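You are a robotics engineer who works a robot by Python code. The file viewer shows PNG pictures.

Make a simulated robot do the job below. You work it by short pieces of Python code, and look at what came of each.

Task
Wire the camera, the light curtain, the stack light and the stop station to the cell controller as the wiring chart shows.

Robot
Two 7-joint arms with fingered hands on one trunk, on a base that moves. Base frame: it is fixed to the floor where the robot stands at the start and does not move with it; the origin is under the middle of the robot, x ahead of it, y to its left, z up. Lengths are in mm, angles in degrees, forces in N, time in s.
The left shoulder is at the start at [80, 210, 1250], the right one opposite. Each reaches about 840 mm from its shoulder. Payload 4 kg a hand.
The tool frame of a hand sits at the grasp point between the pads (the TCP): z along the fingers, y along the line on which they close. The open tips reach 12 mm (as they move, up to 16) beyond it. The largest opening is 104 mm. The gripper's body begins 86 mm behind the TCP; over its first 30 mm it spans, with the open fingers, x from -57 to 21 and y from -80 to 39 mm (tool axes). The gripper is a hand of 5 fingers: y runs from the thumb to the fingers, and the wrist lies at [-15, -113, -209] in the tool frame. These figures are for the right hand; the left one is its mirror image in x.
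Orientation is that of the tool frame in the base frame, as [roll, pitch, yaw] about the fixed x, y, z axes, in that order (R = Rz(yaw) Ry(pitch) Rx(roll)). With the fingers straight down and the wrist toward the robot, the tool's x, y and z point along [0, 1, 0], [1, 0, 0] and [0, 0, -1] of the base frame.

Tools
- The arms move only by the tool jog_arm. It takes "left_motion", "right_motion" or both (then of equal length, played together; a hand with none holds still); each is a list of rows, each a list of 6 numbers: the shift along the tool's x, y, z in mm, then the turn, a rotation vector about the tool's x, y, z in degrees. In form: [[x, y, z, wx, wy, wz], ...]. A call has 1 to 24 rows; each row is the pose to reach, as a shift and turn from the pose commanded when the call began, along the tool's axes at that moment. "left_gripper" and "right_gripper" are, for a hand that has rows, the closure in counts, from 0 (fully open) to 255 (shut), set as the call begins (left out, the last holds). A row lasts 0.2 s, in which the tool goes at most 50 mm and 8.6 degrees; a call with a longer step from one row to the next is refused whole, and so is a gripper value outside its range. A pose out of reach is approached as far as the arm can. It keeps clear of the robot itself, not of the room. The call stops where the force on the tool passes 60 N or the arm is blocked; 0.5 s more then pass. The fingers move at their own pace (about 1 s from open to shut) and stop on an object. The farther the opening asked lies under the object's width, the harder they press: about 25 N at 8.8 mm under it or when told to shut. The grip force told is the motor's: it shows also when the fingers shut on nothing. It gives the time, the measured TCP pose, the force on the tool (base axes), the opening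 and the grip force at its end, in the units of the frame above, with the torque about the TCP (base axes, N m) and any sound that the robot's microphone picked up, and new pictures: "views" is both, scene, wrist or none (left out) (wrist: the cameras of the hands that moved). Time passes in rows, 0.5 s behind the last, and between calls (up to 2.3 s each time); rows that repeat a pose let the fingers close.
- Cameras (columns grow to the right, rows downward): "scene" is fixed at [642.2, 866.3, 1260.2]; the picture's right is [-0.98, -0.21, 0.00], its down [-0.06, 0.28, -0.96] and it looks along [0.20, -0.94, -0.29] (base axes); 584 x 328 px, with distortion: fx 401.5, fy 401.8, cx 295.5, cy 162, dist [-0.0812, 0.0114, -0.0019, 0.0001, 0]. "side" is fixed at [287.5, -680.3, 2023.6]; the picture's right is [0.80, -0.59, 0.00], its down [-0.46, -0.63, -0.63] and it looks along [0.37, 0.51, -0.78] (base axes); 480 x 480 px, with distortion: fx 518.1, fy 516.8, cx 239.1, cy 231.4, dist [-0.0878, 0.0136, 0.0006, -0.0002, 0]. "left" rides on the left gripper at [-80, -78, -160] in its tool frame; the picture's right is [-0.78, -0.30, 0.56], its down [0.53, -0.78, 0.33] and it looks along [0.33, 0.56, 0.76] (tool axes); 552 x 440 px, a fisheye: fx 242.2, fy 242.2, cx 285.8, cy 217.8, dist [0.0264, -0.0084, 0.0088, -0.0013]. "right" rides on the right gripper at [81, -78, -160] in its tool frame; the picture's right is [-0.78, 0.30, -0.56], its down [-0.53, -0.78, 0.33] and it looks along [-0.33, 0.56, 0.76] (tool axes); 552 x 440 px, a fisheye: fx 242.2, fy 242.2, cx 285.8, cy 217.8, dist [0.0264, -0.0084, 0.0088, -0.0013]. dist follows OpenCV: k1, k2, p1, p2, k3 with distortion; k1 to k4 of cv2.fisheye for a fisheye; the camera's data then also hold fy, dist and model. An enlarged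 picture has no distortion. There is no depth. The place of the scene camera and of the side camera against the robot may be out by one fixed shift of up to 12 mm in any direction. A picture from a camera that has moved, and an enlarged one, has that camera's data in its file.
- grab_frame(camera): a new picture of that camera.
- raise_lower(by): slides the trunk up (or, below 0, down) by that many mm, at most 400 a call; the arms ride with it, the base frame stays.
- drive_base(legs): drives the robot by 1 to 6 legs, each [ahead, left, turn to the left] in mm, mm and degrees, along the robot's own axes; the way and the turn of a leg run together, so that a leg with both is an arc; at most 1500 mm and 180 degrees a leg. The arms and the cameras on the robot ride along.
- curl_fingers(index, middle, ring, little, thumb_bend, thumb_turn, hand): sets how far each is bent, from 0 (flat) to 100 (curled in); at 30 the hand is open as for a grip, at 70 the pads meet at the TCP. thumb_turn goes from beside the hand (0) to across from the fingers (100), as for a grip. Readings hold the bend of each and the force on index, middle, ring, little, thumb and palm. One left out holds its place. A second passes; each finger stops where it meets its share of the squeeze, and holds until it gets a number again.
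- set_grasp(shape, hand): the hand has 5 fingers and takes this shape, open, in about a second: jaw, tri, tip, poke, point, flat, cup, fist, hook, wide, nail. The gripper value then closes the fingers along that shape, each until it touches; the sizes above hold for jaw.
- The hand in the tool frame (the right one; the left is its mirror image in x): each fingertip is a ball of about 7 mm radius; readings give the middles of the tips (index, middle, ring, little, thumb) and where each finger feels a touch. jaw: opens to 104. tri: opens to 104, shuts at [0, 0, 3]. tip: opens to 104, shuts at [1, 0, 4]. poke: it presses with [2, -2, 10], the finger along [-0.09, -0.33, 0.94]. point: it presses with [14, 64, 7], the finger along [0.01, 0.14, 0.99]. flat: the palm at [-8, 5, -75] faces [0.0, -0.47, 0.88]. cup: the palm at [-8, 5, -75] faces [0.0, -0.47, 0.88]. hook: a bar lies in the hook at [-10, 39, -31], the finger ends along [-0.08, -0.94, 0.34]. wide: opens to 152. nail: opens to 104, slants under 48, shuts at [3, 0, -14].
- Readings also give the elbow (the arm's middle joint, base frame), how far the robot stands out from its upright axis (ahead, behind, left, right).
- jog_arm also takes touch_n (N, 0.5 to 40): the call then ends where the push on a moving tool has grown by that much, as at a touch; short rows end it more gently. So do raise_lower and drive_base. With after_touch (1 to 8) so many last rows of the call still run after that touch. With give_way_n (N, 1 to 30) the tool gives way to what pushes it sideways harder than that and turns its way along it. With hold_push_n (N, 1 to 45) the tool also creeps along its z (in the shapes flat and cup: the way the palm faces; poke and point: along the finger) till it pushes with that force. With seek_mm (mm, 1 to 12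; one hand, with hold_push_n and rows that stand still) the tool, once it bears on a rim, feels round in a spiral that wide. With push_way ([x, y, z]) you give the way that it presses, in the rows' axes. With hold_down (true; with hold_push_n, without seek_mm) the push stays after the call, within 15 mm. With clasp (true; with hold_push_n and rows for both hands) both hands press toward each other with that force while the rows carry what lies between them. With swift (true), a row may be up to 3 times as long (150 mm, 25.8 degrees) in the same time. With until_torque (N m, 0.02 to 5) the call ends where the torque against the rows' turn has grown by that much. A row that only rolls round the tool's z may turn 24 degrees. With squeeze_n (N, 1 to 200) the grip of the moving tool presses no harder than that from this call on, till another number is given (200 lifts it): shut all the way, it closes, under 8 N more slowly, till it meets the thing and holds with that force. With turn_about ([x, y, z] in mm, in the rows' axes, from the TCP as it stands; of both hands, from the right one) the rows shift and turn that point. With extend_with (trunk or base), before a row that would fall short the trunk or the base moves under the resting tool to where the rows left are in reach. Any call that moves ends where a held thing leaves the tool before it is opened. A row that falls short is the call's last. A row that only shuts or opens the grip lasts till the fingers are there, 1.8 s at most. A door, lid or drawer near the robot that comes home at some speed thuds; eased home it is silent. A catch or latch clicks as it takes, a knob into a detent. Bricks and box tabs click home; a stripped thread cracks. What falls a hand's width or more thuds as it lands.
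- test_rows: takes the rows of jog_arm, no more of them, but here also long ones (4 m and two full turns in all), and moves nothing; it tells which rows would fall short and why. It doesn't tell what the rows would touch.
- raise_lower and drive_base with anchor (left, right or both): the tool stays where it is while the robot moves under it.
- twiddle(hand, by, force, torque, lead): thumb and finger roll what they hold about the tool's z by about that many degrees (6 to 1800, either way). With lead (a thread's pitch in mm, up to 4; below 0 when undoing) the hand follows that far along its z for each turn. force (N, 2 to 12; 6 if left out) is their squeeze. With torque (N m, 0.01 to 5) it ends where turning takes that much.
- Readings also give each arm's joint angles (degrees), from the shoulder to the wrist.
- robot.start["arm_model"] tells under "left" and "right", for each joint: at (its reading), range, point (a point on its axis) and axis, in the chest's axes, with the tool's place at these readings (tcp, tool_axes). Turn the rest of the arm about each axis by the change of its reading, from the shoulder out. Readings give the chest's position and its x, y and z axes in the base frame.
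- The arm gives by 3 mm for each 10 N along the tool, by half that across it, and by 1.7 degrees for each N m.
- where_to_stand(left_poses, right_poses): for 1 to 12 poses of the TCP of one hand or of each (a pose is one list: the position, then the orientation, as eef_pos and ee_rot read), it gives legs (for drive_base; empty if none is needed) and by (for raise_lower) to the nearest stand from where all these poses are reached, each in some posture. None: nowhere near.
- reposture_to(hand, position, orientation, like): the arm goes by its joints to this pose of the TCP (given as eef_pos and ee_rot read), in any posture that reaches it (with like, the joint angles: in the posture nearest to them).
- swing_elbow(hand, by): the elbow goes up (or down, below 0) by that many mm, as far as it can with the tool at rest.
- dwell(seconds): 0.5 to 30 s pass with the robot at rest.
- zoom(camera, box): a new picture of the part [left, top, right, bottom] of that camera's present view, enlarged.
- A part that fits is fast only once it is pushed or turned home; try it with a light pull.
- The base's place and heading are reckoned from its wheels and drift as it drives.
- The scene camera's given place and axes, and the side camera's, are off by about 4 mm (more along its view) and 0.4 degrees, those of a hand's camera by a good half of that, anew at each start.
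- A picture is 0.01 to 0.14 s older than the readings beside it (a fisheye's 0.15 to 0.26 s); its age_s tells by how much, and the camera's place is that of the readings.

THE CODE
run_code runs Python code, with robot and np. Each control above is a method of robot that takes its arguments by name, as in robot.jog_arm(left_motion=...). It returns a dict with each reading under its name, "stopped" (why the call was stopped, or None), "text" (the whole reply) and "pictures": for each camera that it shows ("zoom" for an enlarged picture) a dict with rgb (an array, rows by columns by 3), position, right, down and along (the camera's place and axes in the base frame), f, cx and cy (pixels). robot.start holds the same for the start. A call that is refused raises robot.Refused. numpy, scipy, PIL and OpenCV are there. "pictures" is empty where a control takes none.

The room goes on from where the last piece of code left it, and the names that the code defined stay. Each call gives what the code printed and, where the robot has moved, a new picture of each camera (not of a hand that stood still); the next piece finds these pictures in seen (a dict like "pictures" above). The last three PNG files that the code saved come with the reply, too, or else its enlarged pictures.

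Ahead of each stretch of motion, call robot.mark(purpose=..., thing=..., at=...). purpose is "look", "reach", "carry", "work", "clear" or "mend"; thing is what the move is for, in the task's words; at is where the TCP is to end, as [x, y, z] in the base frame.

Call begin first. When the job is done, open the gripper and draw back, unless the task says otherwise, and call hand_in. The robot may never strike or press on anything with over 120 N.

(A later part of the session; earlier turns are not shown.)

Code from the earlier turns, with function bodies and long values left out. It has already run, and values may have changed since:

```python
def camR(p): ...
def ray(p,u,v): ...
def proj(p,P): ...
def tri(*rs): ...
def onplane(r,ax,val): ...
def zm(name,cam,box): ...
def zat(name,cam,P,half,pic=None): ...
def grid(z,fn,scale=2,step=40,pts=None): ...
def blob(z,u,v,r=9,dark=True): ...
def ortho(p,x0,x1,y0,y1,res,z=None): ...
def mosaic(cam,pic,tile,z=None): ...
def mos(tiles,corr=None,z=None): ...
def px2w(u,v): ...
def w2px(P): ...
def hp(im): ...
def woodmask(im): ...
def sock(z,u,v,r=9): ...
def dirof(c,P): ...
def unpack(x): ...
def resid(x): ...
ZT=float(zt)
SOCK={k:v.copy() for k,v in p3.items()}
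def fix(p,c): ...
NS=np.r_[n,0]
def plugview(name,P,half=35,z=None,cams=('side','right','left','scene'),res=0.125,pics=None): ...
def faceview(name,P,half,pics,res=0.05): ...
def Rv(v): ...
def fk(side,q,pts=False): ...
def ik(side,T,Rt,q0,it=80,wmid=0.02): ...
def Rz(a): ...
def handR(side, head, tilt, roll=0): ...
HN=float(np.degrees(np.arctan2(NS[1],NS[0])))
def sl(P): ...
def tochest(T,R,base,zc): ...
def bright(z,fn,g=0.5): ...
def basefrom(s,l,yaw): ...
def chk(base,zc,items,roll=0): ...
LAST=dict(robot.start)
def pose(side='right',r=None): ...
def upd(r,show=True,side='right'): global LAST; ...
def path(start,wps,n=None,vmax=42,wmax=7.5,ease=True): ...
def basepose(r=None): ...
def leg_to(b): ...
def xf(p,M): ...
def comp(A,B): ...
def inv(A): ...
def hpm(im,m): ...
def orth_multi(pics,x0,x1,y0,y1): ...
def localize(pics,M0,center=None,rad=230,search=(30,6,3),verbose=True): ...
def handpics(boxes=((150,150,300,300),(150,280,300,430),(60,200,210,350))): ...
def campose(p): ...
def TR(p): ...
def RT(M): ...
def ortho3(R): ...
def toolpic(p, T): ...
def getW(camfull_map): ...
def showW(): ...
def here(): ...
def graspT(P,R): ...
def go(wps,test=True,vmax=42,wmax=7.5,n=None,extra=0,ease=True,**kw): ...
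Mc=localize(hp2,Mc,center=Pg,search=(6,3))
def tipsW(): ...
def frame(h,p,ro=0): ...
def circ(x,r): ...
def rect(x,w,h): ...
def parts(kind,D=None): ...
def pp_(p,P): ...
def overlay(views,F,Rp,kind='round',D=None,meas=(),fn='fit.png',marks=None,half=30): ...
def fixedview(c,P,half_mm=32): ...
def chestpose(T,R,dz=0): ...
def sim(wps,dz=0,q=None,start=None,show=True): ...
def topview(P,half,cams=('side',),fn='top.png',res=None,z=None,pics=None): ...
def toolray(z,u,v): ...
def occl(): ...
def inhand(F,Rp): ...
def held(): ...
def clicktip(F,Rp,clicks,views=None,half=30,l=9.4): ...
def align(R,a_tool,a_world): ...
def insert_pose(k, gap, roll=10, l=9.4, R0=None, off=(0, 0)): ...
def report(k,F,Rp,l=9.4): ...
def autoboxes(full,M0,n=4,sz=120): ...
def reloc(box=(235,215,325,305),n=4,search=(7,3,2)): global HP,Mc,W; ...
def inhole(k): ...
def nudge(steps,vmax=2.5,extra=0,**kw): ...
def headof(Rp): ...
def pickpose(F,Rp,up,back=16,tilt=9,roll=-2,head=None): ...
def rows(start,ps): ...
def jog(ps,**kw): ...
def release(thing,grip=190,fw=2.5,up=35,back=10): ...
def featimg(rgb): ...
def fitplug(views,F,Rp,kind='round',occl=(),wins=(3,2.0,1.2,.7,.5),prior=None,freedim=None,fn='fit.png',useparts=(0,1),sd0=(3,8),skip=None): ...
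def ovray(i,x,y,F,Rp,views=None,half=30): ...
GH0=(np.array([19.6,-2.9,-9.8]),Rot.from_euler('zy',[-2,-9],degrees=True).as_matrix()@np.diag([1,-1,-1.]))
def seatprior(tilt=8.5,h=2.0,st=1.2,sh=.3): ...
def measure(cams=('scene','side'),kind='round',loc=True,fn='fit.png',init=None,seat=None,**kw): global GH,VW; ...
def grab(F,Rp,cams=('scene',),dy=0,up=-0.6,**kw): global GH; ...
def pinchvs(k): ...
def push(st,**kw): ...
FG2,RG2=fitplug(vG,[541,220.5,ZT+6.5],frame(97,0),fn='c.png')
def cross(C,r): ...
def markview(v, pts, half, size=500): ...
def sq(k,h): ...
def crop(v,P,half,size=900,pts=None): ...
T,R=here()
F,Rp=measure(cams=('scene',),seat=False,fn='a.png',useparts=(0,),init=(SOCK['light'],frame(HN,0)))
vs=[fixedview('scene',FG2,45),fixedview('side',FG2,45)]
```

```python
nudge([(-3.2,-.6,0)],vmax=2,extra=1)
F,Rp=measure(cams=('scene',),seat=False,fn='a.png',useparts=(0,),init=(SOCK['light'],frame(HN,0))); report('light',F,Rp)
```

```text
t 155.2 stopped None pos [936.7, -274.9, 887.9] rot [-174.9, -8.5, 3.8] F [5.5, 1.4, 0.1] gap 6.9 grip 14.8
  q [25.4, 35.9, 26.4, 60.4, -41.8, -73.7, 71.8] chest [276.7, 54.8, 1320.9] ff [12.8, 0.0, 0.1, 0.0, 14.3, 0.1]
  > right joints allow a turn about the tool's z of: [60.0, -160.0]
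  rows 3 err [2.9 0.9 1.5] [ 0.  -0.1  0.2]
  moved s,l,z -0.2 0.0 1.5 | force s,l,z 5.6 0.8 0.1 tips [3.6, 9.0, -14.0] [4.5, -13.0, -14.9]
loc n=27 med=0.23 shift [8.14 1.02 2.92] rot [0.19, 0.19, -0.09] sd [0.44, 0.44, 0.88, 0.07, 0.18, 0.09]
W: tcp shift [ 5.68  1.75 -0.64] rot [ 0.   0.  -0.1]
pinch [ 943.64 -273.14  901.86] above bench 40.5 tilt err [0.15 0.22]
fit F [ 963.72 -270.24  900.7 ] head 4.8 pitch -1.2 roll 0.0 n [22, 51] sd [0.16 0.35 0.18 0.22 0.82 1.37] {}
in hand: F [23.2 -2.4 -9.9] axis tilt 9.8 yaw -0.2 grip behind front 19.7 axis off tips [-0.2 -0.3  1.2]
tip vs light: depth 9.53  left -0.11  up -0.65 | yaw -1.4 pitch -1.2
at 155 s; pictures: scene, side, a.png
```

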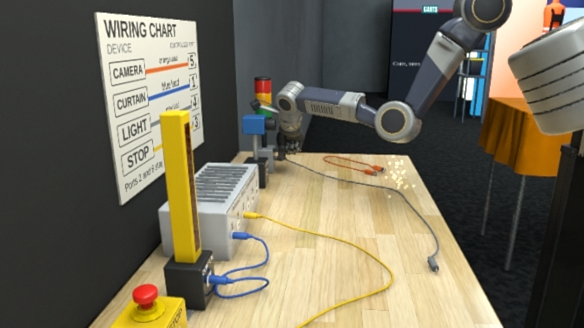

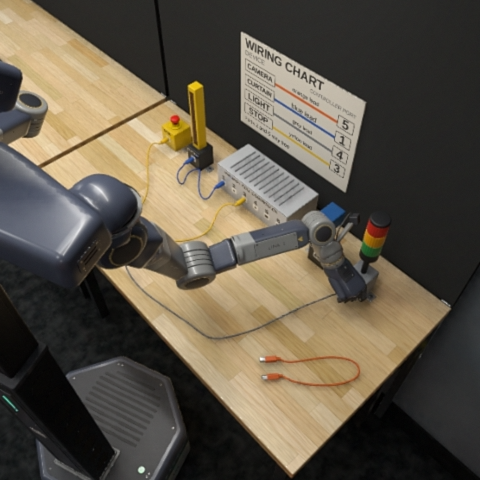

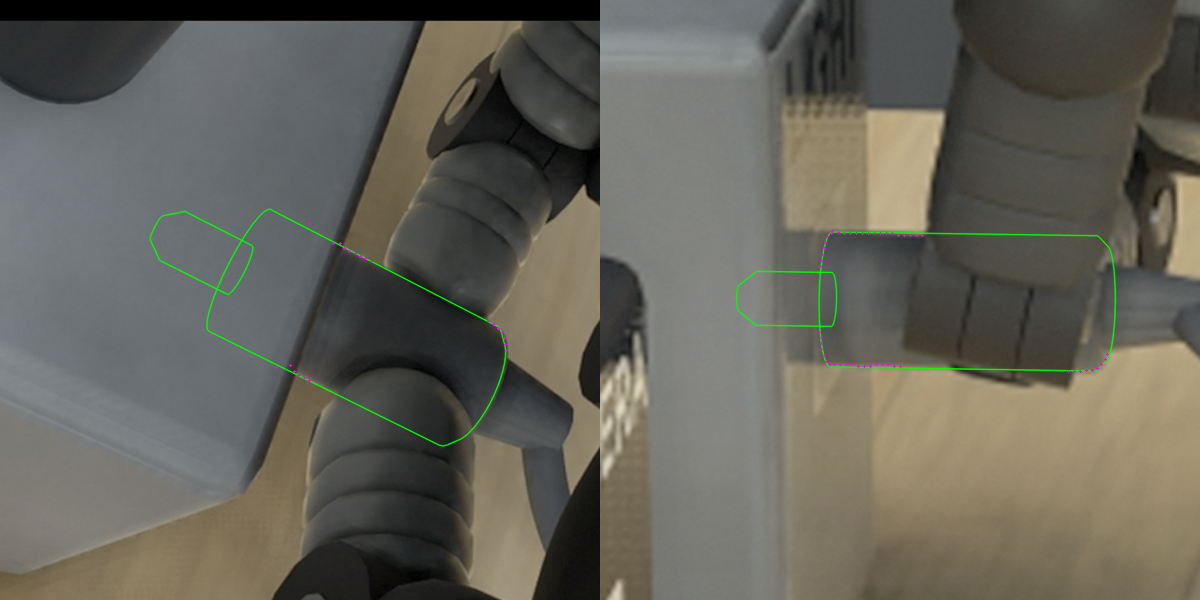

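```python
onb=lambda F,R:[(F[2]-ZT-6.6)/.15,R[2,0]/.01]
FG2,RG2=fitplug([fixedview('scene',FG2,35)],FG2+[-2,-2,0],frame(100,0),prior=onb,fn='b.png')
Tp,Rq=pickpose(FG2,RG2,20,back=18)
T,R=here()
T1=T-NS*15+[0,0,40]
Rm=handR('right',45,9,0); Tm=np.array([760,-60,990.])
wps=[(T1,R),(T1-NS*60+[0,0,25],R),(Tm,Rm),(Tp+[0,0,40],Rq),(Tp,Rq)]
ps=path((T,R),wps); print(len(ps))
print(robot.test_rows(right_motion=rows((T,R),ps[:24]))['text'])
o=sim(wps)
```

```text
fit F [538.69 218.82 867.93] head 101.0 pitch 0.3 roll 0.0 n [107] sd [0.1  0.31 0.15 0.38 0.21 0.39] {}
22
every row is in reach
right fingertips at the last pose, as now bent (base frame): [[545.0, 202.0, 892.0], [537.0, 181.0, 934.0], [538.0, 163.0, 938.0], [539.0, 151.0, 941.0], [524.0, 198.0, 892.0]]
22 end [-16 -15 -40 106 -45 -74  78   0   0] min [ -35  -15  -40   64  -45 -101   45] max [ 24  36  51 128 -29 -74  81   0   0]
at 155 s; pictures: scene, side, b.png
```

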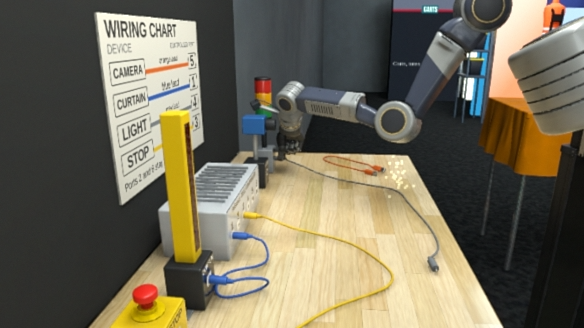

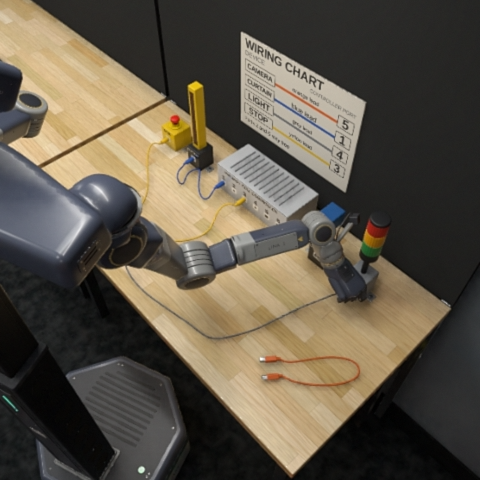

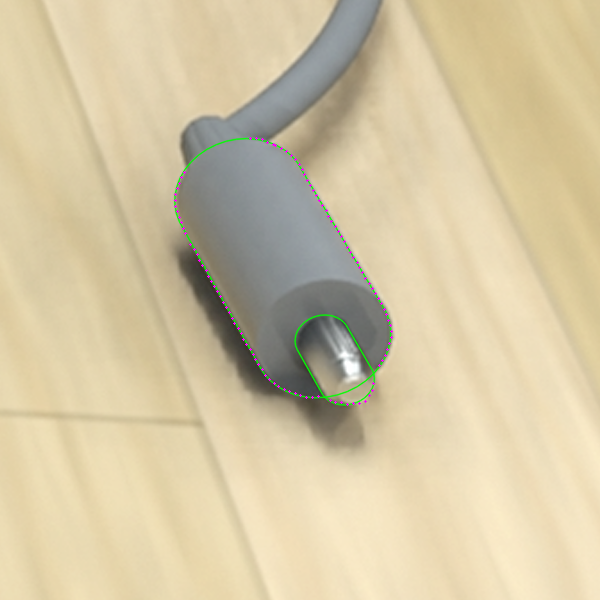

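```python
release('grey plug in the stack light',grip=192,fw=3,up=40,back=15)
Tp,Rq=pickpose(FG2,RG2,20,back=18)
robot.mark(purpose='reach',thing='grey lead, second plug',at=[float(x) for x in Tp-[0,0,20]])
T,R=here()
go([(T-NS*60+[0,0,25],R),(Tm,Rm),(Tp+[0,0,40],Rq),(Tp,Rq)],extra=1)
reloc(search=(15,5,3))
FG2,RG2=fitplug([xf(zm('t','right',(235,215,325,315)),Mc),fixedview('scene',FG2,35)],FG2,RG2,prior=onb,occl=occl(),fn='a.png'); inhand(FG2,RG2)
F,Rp=fitplug([fixedview('scene',SOCK['light']-NS*10),fixedview('side',SOCK['light']-NS*10)],SOCK['light'],frame(HN,0),useparts=(0,),fn='b.png'); report('light',F,Rp)
```

```text
t 156.6 stopped None pos [921.2, -276.7, 927.2] rot [-174.9, -8.4, 3.4] F [0.0, 0.1, -0.1] gap 25.5 grip 0.2
  q [24.2, 35.0, 26.7, 69.7, -40.7, -80.6, 66.9] chest [275.8, 55.7, 1320.5] ff [0.1, 0.1, 0.0, 0.0, 0.0, 0.0]
  > right joints allow a turn about the tool's z of: [70.0, -180.0]
t 161.9 stopped None pos [538.2, 197.6, 877.5] rot [177.9, -9.0, 101.5] F [0.1, 0.9, -0.2] gap 25.5 grip 0.0
  q [-33.4, -12.7, -26.5, 106.5, -42.1, -77.8, 81.1] chest [273.8, 56.1, 1320.8] ff [0.0, 0.0, 0.1, 0.1, 0.1, 0.0]
  > right joints allow a turn about the tool's z of: [50.0, -160.0]
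  rows 21 err [ 0.7 -0.3  1.8] [ 0.  -0.1  0. ]
loc n=209 med=0.17 shift [3.57 2.99 2.45] rot [0.04, 0.12, 0.23] sd [0.04, 0.11, 0.09, 0.01, 0.01, 0.02]
W: tcp shift [ 3.66 -0.55  0.38] rot [0.   0.   0.29]
pinch [539.94 197.82 892.39] above bench 31.1 tilt err [0.16 0.03]
fit F [538.68 218.8  868.01] head 101.4 pitch -0.2 roll -0.0 n [130, 109] sd [0.06 0.1  0.07 0.28 0.2  0.23] {}
in hand: F [20.1  0.9 13.2] axis tilt 9.2 yaw 0.0 grip behind front 21.7 axis off tips [-3.9  1.5 24. ]
fit F [ 964.   -270.42  900.8 ] head 6.4 pitch 1.3 roll 0.0 n [111, 109] sd [0.09 0.12 0.1  0.2  0.36 0.38] {}
tip vs light: depth 9.79  left -0.05  up -0.14 | yaw 0.2 pitch 1.3
at 162 s; pictures: scene, right, side, a.png, b.png
```

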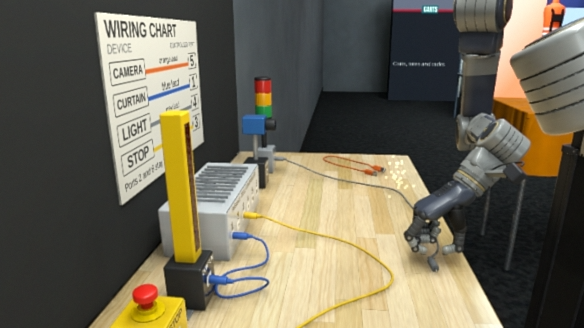

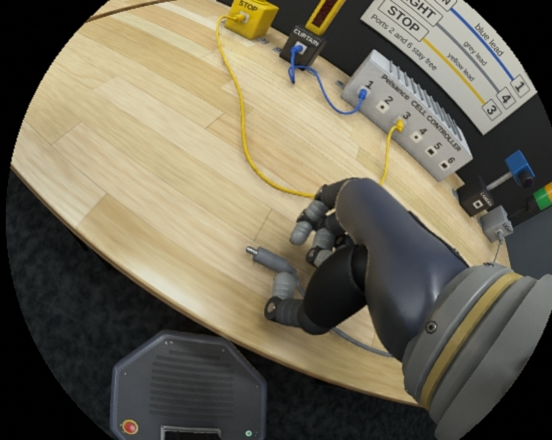

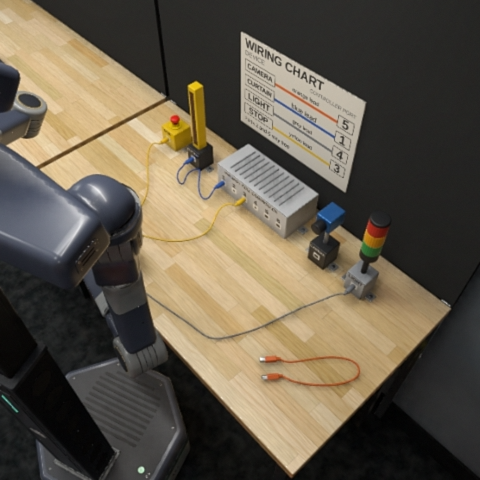

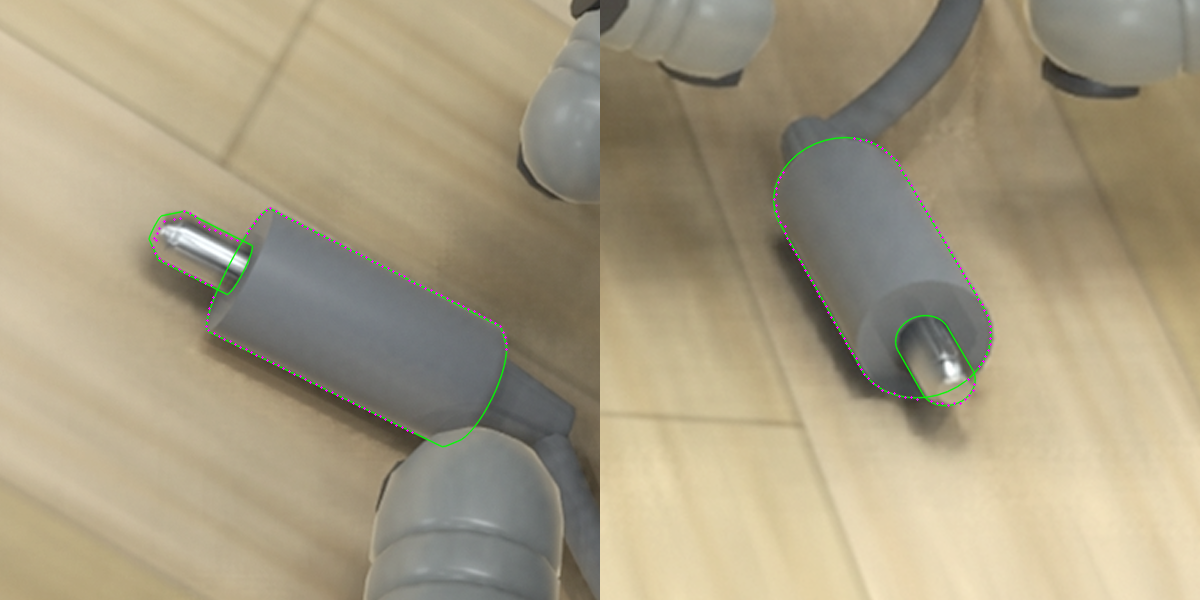

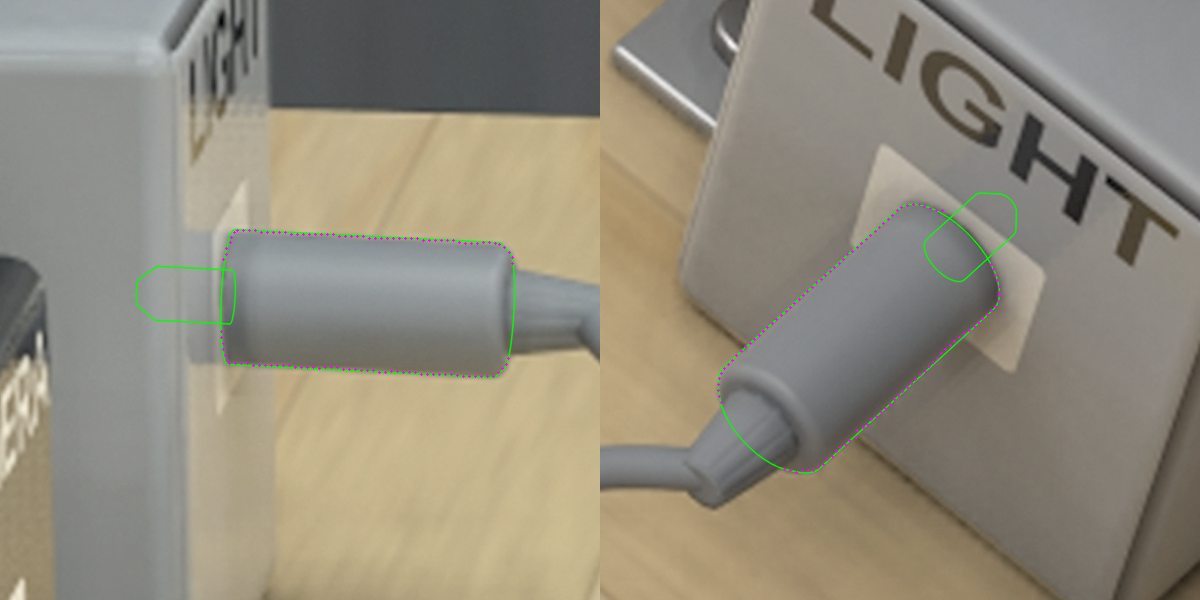

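```python
F,Rp=grab(FG2,RG2,back=17)
```

```text
t 163.4 stopped None pos [539.1, 201.3, 853.2] rot [177.9, -9.0, 101.4] F [-0.1, -0.8, 1.8] gap 25.6 grip 0.0
  q [-33.0, -12.4, -26.1, 101.7, -42.5, -74.1, 83.6] chest [273.6, 56.1, 1320.9] ff [0.0, 0.1, 0.1, 0.0, 1.7, 0.1]
  > right joints allow a turn about the tool's z of: [60.0, -170.0]
  rows 4 err [-1.2 -0.6 -0.8] [ 0.  -0.1 -0.1]
loc n=205 med=0.18 shift [3.26 1.42 2.62] rot [-0.0, 0.15, 0.29] sd [0.05, 0.13, 0.09, 0.02, 0.01, 0.02]
W: tcp shift [5.17 0.3  1.4 ] rot [0.   0.   0.39]
pinch [542.36 202.37 869.1 ] above bench 7.8 tilt err [ 0.2  -0.01]
t 165.3 stopped None pos [539.1, 201.3, 852.8] rot [177.9, -9.0, 101.4] F [0.3, -0.5, 0.2] gap 7.7 grip 10.2
  q [-33.0, -12.4, -26.1, 101.6, -42.5, -74.0, 83.7] chest [273.8, 56.2, 1320.9] ff [8.8, 0.0, 0.1, 0.0, 8.9, 0.0]
  > right joints allow a turn about the tool's z of: [60.0, -170.0]
[[2.9, 10.1, -14.5], [-8.7, -4.8, -54.7], [-25.3, -7.6, -63.0], [-35.8, -7.4, -68.3], [2.9, -13.3, -16.4]]
loc n=219 med=0.19 shift [3.08 1.53 2.64] rot [-0.04, 0.18, 0.27] sd [0.04, 0.1, 0.08, 0.01, 0.01, 0.02]
W: tcp shift [4.91 0.22 1.32] rot [0.   0.   0.37]
pinch [542.1  202.29 868.62] above bench 7.3 tilt err [0.14 0.01]
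fit F [537.32 218.07 867.95] head 103.9 pitch -0.3 roll -2.1 n [88, 66] sd [0.06 0.1  0.1  0.39 0.22 0.31] {}
in hand: F [ 19.5  -2.8 -11. ] axis tilt 9.2 yaw -2.5 grip behind front 17.1 axis off tips [-0.3 -0.4  1.7]
at 165 s; pictures: scene, right, side, a.png
```

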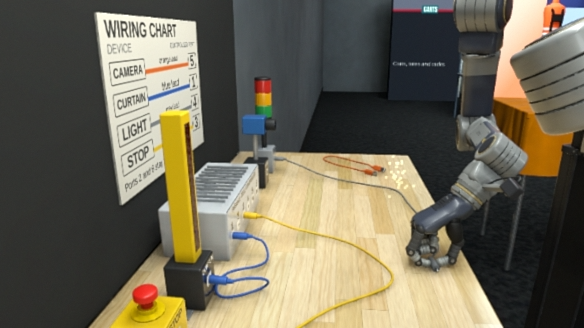

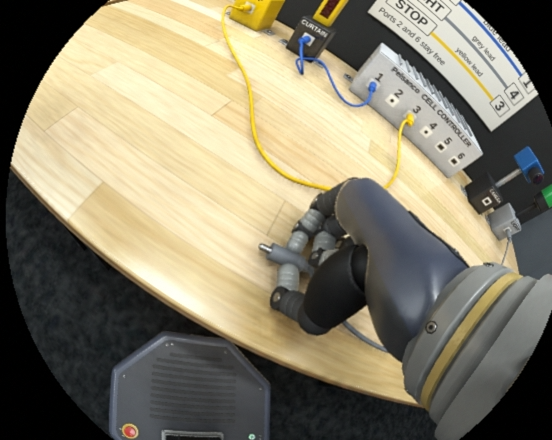

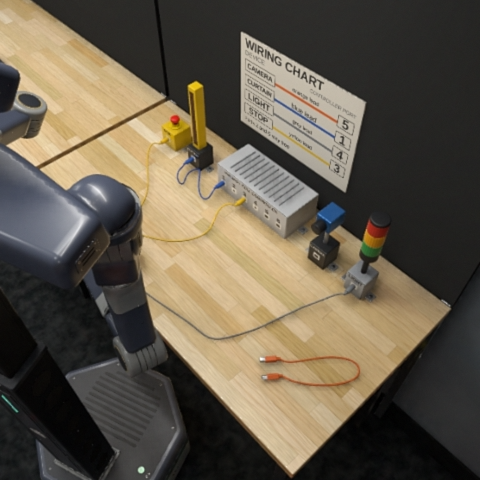

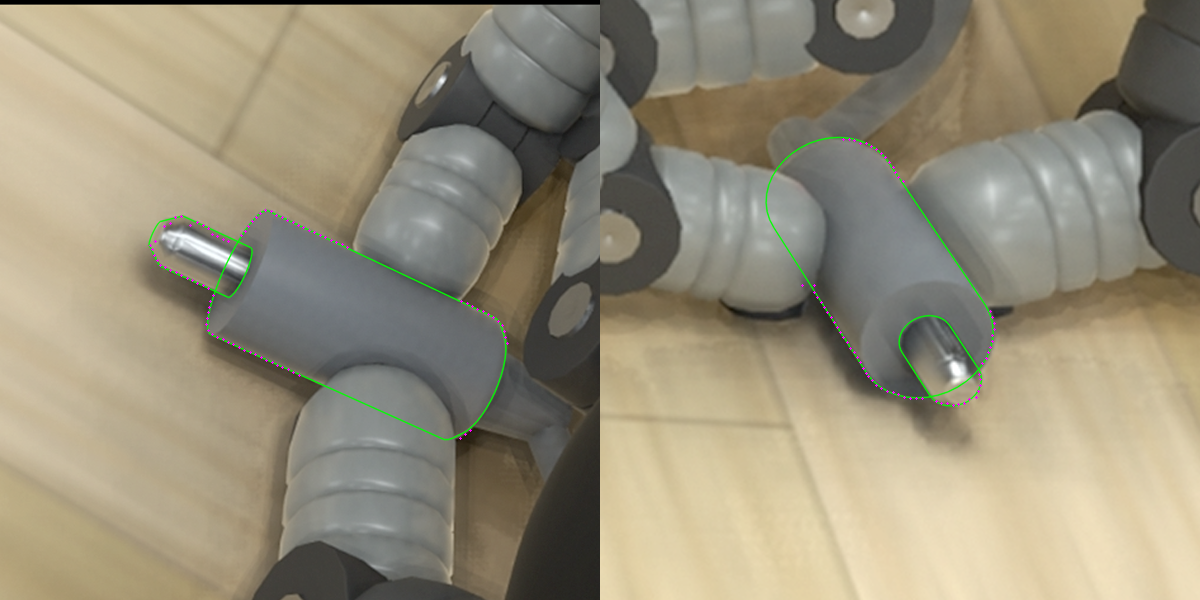

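```python
Ti,Ri=insert_pose('p4',28,roll=22); T,R=here()
Rm=handR('right',50,9,8); Tm=np.array([700,140,925.])
wps=[(T+[0,0,14],R),(T+[25,0,55],handR('right',93,9,0)),(Tm,Rm),(Ti-NS*45+[0,0,5],Ri),(Ti,Ri)]
o=sim(wps+[(Ti+NS*45,Ri)])
robot.mark(purpose='carry',thing='grey lead, second plug to port 4',at=[float(x) for x in Ti])
go(wps,vmax=30,wmax=6.5,extra=1,right_gripper=255,squeeze_n=15)
print(LAST['right_fingertips'])
F,Rp=measure(cams=('scene','side'),fn='a.png',seat=dict(st=3,sh=1)); report('p4',F,Rp); pinchvs('p4')
```

```text
16 end [-26  52  65  55 -62 -79  99   0   0] min [ -39  -11  -29   55  -62 -104   81] max [-19  52  65 108 -28 -79 103   0   0]
t 169.7 stopped None pos [863.6, 87.4, 888.1] rot [-157.8, -7.6, 0.2] F [-0.1, 0.1, -0.1] gap 5.2 grip 14.9
  q [-3.4, 30.5, 4.3, 69.2, -19.0, -99.3, 115.6] chest [275.2, 57.2, 1321.0] ff [13.9, 0.0, 0.0, 0.0, 13.6, 0.1]
  > right joints allow a turn about the tool's z of: [80.0, -280.0]
  rows 20 err [ 0.4 -1.4  1.9] [ 0.  -0.   0.2]
[[4.0, 8.7, -12.4], [-9.9, -2.4, -58.8], [-25.4, -4.2, -65.0], [-36.5, -5.2, -69.6], [4.5, -13.5, -14.1]]
loc n=118 med=0.16 shift [7.4  1.45 2.24] rot [0.06, 0.23, 0.22] sd [0.1, 0.19, 0.15, 0.03, 0.03, 0.02]
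W: tcp shift [ 5.1   1.7  -0.08] rot [0.   0.   0.15]
pinch [870.3   84.85 901.95] above bench 40.6 tilt err [-0.01  0.13]
fit F [887.76  86.41 900.71] head -0.3 pitch -1.9 roll 21.9 n [90, 73, 54] sd [0.08 0.09 0.1  0.2  0.48 0.42] {}
in hand: F [ 20.6  -1.2 -10.4] axis tilt 8.5 yaw 4.2 grip behind front 16.6 axis off tips [-0.1 -0.   0.4]
tip vs p4: depth -27.37  left -4.43  up -0.88 | yaw -6.5 pitch -1.9
tips vs p4: index s,l,z [-53.8 -11.6  -4.6] thumb [-52.6   8.3   5.3] mid [-53.2  -1.7   0.4]
at 170 s; pictures: scene, right, side, a.png
```

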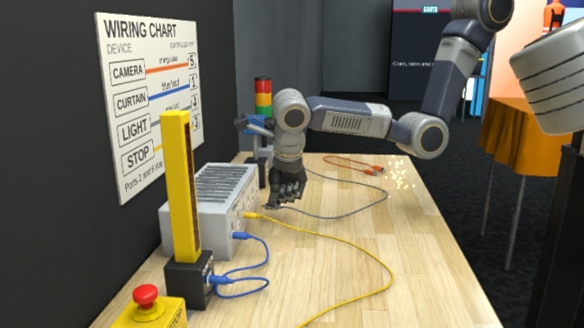

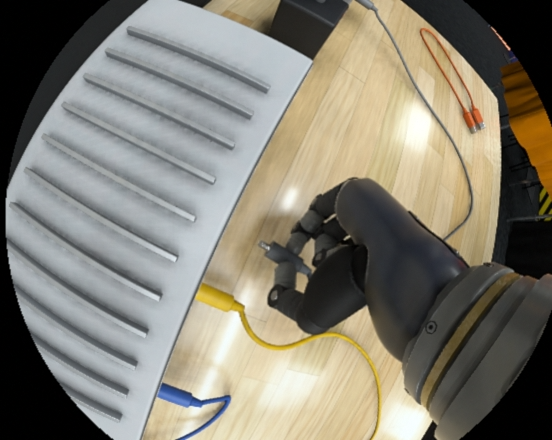

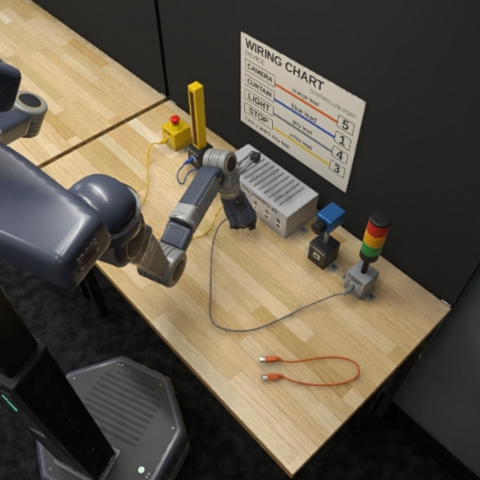

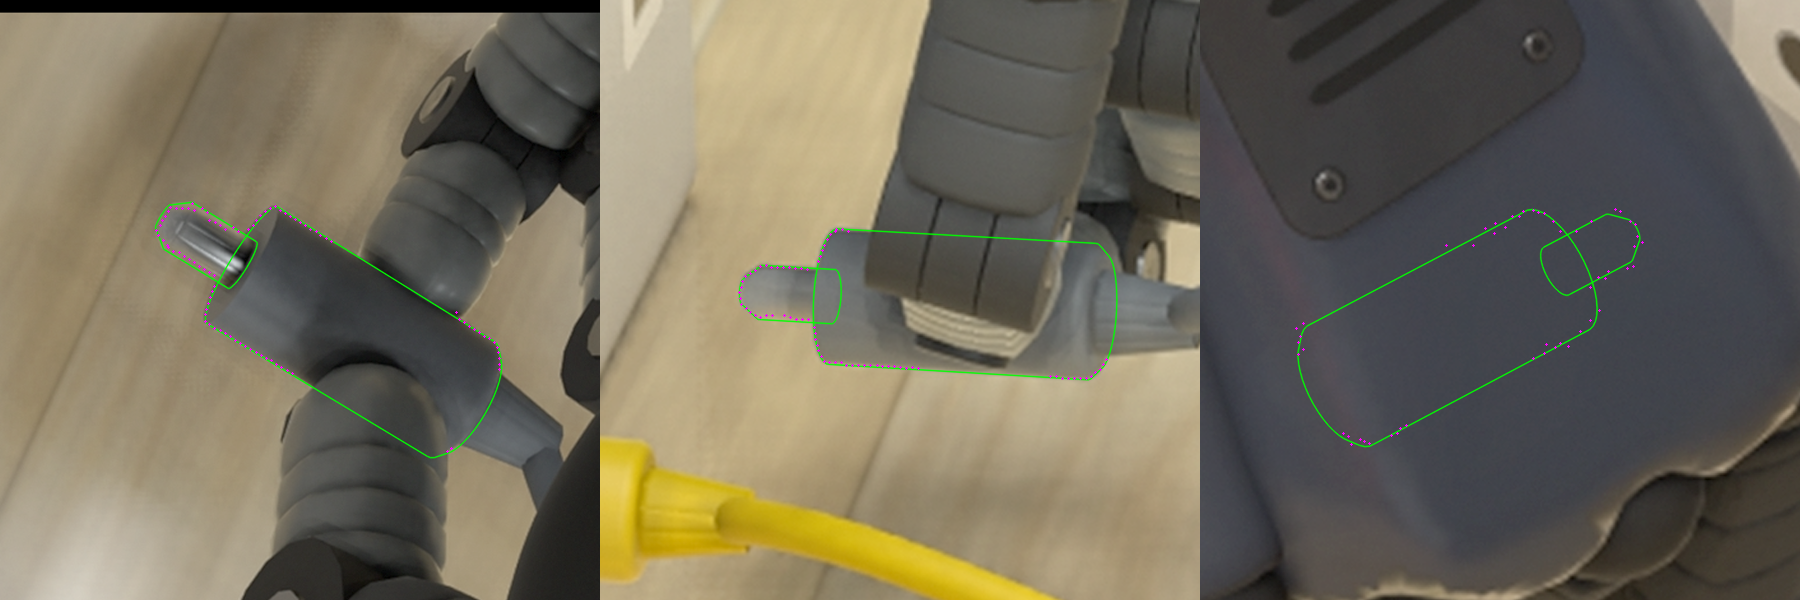

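```python
F,Rp=measure(cams=('scene',),fn='a.png',seat=dict(st=3,sh=1),loc=False); report('p4',F,Rp)
Ti,Ri=insert_pose('p4',4,R0=here()[1])
robot.mark(purpose='carry',thing='grey lead, second plug to port 4',at=[float(x) for x in Ti])
go([(Ti-NS*9,Ri),(Ti,Ri)],vmax=7,wmax=3,extra=2)
F,Rp=measure(cams=('scene',),fn='a.png',seat=dict(st=3,sh=1)); report('p4',F,Rp); pinchvs('p4')
overlay([fixedview('scene',SOCK['p4']-NS*10,45)],F,Rp,fn='b.png',marks=[SOCK['p4']],half=35)
```

```text
fit F [887.77  86.4  900.72] head -0.4 pitch -1.8 roll 21.9 n [90, 74] sd [0.08 0.1  0.1  0.2  0.48 0.42] {}
in hand: F [ 20.6  -1.2 -10.4] axis tilt 8.4 yaw 4.3 grip behind front 16.6 axis off tips [-0.1 -0.   0.4]
tip vs p4: depth -27.37  left -4.46  up -0.87 | yaw -6.6 pitch -1.8
t 171.2 stopped None pos [886.1, 93.1, 886.1] rot [-157.7, -9.2, 6.5] F [0.1, 0.9, 0.3] gap 5.7 grip 15.1
  q [-1.7, 32.6, 3.3, 65.5, -18.8, -94.2, 109.6] chest [275.4, 57.2, 1321.0] ff [15.5, 0.0, 0.1, 0.0, 16.2, 0.0]
  > right joints allow a turn about the tool's z of: [90.0, -260.0]
  rows 7 err [-0.5  2.  -2. ] [-0.   0.2 -0.3]
loc n=92 med=0.17 shift [7.34 1.9  3.37] rot [0.05, 0.11, 0.24] sd [0.11, 0.22, 0.17, 0.03, 0.03, 0.02]
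W: tcp shift [5.31 1.13 0.33] rot [0.   0.   0.29]
pinch [893.09  90.12 900.39] above bench 39.1 tilt err [-0.05 -0.01]
fit F [909.78  97.78 904.27] head 20.7 pitch 13.0 roll 20.7 n [69, 103] sd [0.09 0.08 0.08 0.23 0.47 0.45] {}
in hand: F [ 21.3  -6.8 -13. ] axis tilt 1.3 yaw -14.1 grip behind front 16.6 axis off tips [-0.2 -0.5  1.1]
tip vs p4: depth -4.72  left 7.86  up 5.11 | yaw 14.2 pitch 13.0
tips vs p4: index s,l,z [-25.5  -9.   -5.1] thumb [-32.9  10.3   5.3] mid [-29.2   0.6   0.1]
at 171 s; pictures: scene, right, side, a.png, b.png
```

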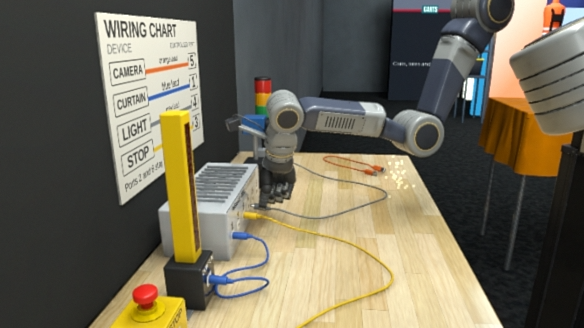

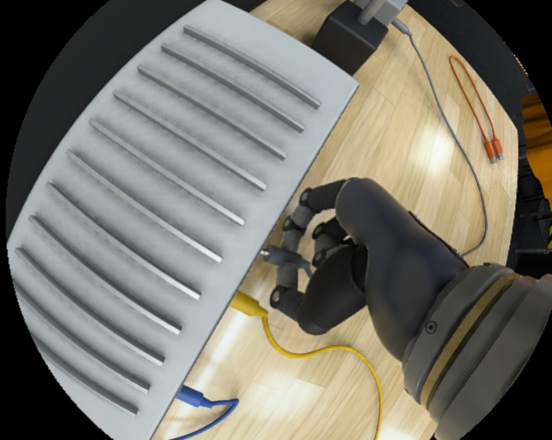

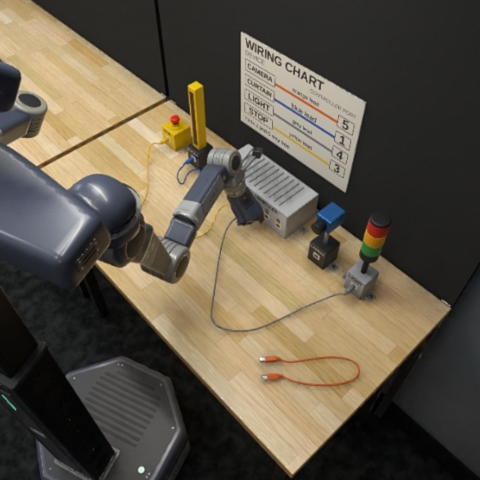

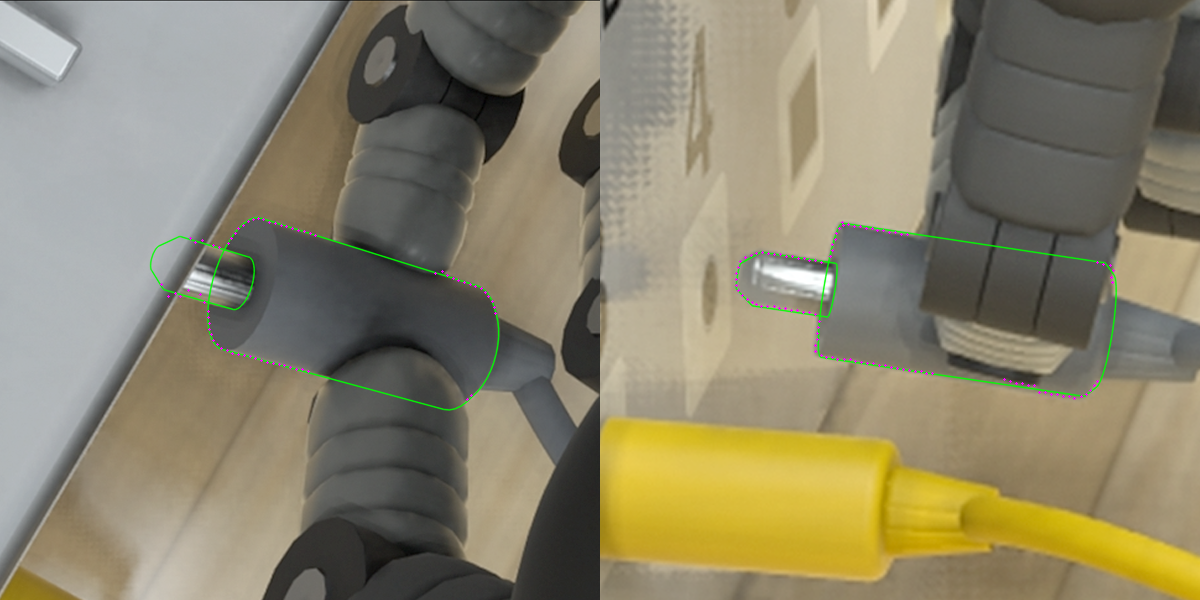

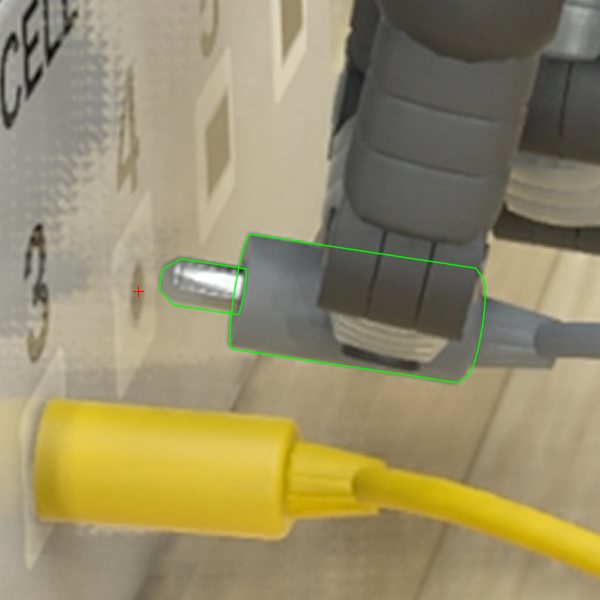

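```python
print(LAST['right_fingertips'],LAST['right_bend'],LAST['right_touch'])
T,R=here(); robot.mark(purpose='mend',thing='grey plug, skewed in the pinch',at=[float(x) for x in T-NS*2])
jog([(T-NS*2,R)]*4,right_gripper=255,squeeze_n=9)
print(LAST['right_fingertips'],LAST['right_bend'],LAST['right_touch'])
F,Rp=measure(cams=('scene',),fn='a.png',seat=dict(st=8,sh=2),sd0=(5,15)); report('p4',F,Rp); pinchvs('p4')
```

```text
[[8.1, 8.9, -12.9], [-9.9, -2.4, -58.8], [-25.4, -4.2, -65.0], [-36.5, -5.2, -69.6], [2.6, -13.4, -16.1]] [75.0, 100.0, 100.0, 100.0, 50.0, 100.0] [[7.9, 4.6, -13.6], None, None, None, [3.5, -8.2, -13.3]]
t 172.6 stopped None pos [886.2, 91.4, 885.1] rot [-157.7, -9.2, 6.5] F [0.5, -0.3, -0.3] gap 5.7 grip 9.3
  q [-1.8, 32.2, 3.3, 66.0, -18.8, -94.4, 109.6] chest [275.4, 57.3, 1321.0] ff [8.3, 0.0, 0.0, 0.0, 8.1, 0.0]
  > right joints allow a turn about the tool's z of: [90.0, -260.0]
[[2.9, 8.9, -13.1], [-9.9, -2.4, -58.8], [-25.4, -4.2, -65.0], [-36.5, -5.2, -69.6], [6.5, -14.1, -15.4]] [74.0, 100.0, 100.0, 100.0, 50.0, 100.0] [[4.1, 4.8, -12.0], None, None, None, [5.1, -8.2, -14.0]]
loc n=98 med=0.15 shift [6.08 1.69 2.83] rot [0.12, 0.03, 0.14] sd [0.08, 0.17, 0.12, 0.02, 0.02, 0.02]
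W: tcp shift [3.39 2.27 1.3 ] rot [0.   0.   0.28]
pinch [891.27  89.56 900.36] above bench 39.0 tilt err [ 0.02 -0.08]
fit F [907.79  98.16 901.98] head 22.0 pitch 9.0 roll 20.6 n [38, 99] sd [0.16 0.21 0.13 0.22 0.66 1.27] {}
in hand: F [ 20.9  -6.8 -10.6] axis tilt 5.6 yaw -14.0 grip behind front 17.0 axis off tips [-0.2 -0.2  2. ]
tip vs p4: depth -6.59  left 8.69  up 2.16 | yaw 15.6 pitch 9.0
tips vs p4: index s,l,z [-32.5  -9.5  -5.8] thumb [-30.9  10.9   5.5] mid [-31.7   0.7  -0.1]
at 173 s; pictures: scene, side, a.png
```

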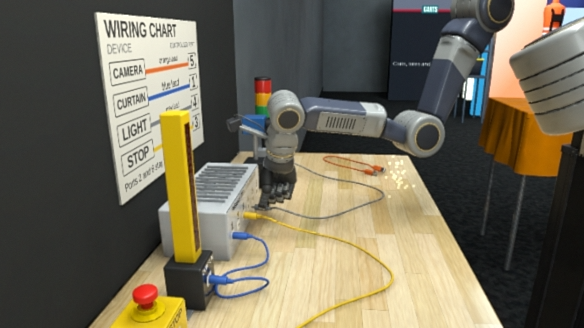

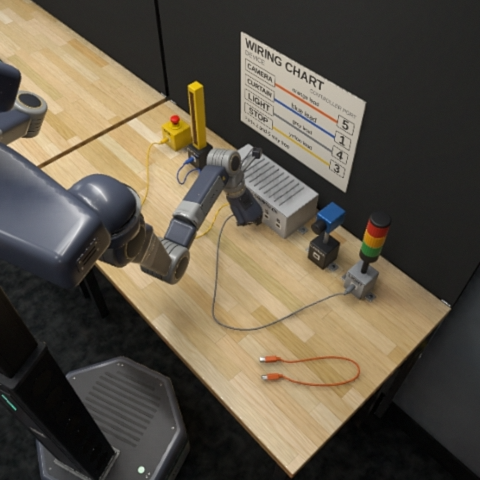

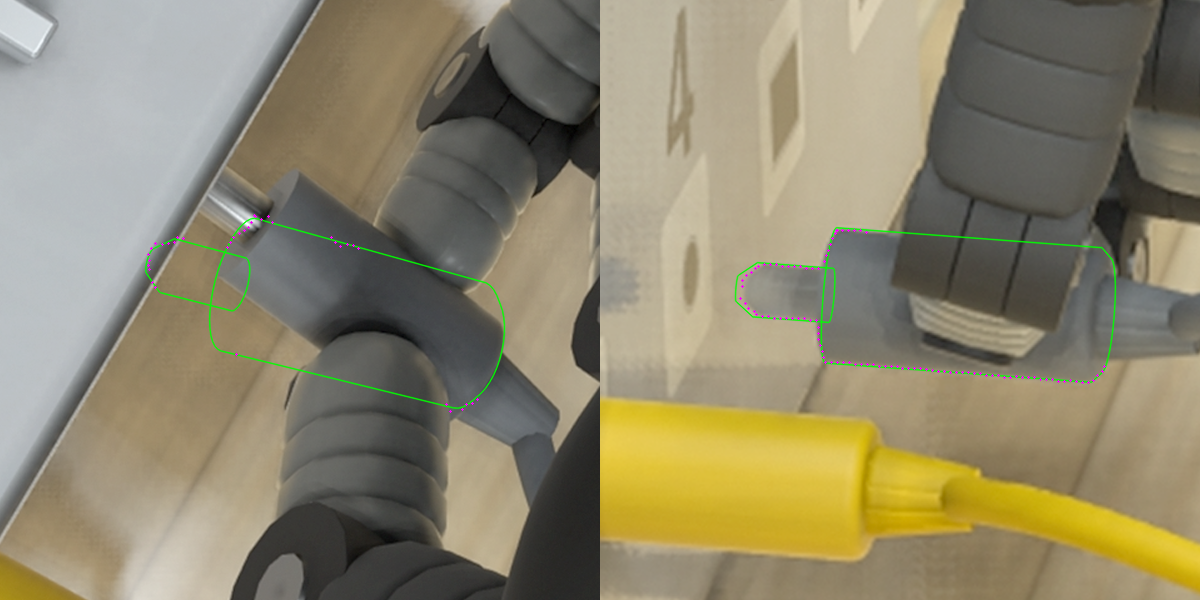

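```python
GH=(np.array([21.,0.3,-10.4]),Rz(8)@GH0[1])
F,Rp=measure(cams=('scene',),fn='a.png',seat=dict(st=8,sh=2),sd0=(5,15),loc=False); report('p4',F,Rp); pinchvs('p4')
```

```text
fit F [909.37  91.76 899.01] head 0.9 pitch -0.4 roll 23.2 n [79, 98] sd [0.08 0.07 0.09 0.2  0.37 0.37] {}
in hand: F [ 21.2   0.4 -10.2] axis tilt 6.6 yaw 9.1 grip behind front 17.1 axis off tips [-0.3  0.3  2. ]
tip vs p4: depth -5.29  left -1.24  up -2.34 | yaw -5.3 pitch -0.4
tips vs p4: index s,l,z [-32.5  -9.5  -5.8] thumb [-30.9  10.9   5.5] mid [-31.7   0.7  -0.1]
at 173 s; pictures: a.png
```

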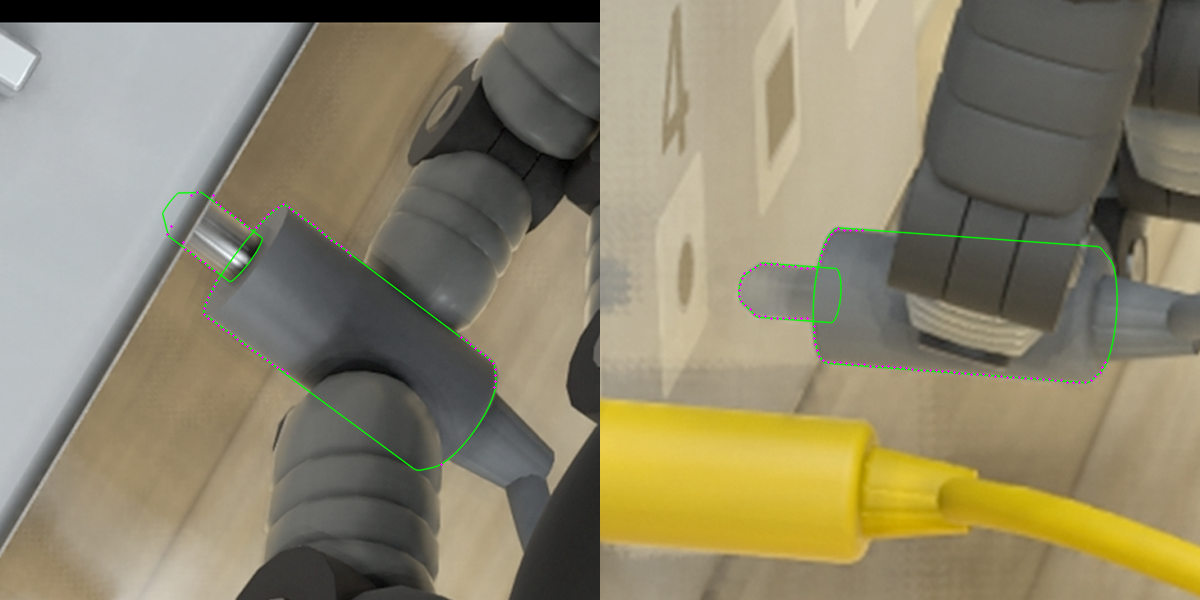

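```python
T,R=here(); robot.mark(purpose='work',thing='grey plug into port 4',at=[float(x) for x in T+NS*15+[0,0,2]])
push([(1,1.0,1.8),(2.5,1.3,2.35),(4,1.3,2.35),(5.8,1.3,2.35),(7.6,1.1,2.3),(9.4,0.6,2.2)],touch_n=3.5)
F,Rp=measure(cams=('scene',),seat=False,fn='a.png',useparts=(0,)); report('p4',F,Rp); pinchvs('p4')
```

```text
t 174.7 stopped stopped in row 6 (right hand): the force on the tool changed by as much as was asked; the commanded pose now lies on the row's line, as far along as the tool got pos [893.1, 92.9, 888.2] rot [-157.7, -9.1, 6.3] F [-1.3, -1.0, -1.9] gap 5.8 grip 9.2
  q [-1.6, 33.6, 3.4, 64.4, -18.9, -94.2, 109.5] chest [275.2, 56.9, 1321.0] ff [9.4, 0.0, 0.1, 0.1, 8.0, 0.0]
  > right joints allow a turn about the tool's z of: [90.0, -250.0]
  > stopped in row 6 (right hand): the force on the tool changed by as much as was asked; the commanded pose now lies on the row's line, as far along as the tool got
  moved s,l,z 7.0 0.8 3.1 | force s,l,z -1.4 -0.9 -1.9 tips [5.3, 9.1, -13.6] [3.8, -13.1, -14.9]
loc n=85 med=0.12 shift [7.79 2.33 2.73] rot [0.08, 0.13, 0.28] sd [0.1, 0.22, 0.16, 0.03, 0.03, 0.02]
W: tcp shift [2.9  2.17 0.32] rot [0.   0.   0.39]
pinch [897.69  90.96 902.48] above bench 41.2 tilt err [-0.03 -0.07]
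fit F [914.91  94.82 902.36] head 6.9 pitch 3.2 roll 23.1 n [40, 73] sd [0.11 0.13 0.16 0.21 0.6  0.54] {}
in hand: F [ 20.7  -1.8 -10.8] axis tilt 5.5 yaw 2.0 grip behind front 16.4 axis off tips [-0.2 -0.4  1.8]
tip vs p4: depth 0.58  left 2.19  up 1.60 | yaw 0.7 pitch 3.2
tips vs p4: index s,l,z [-23.7  -9.2  -2.9] thumb [-26.9  10.8   6.4] mid [-25.3   0.8   1.7]
at 175 s; pictures: scene, right, side, a.png
```

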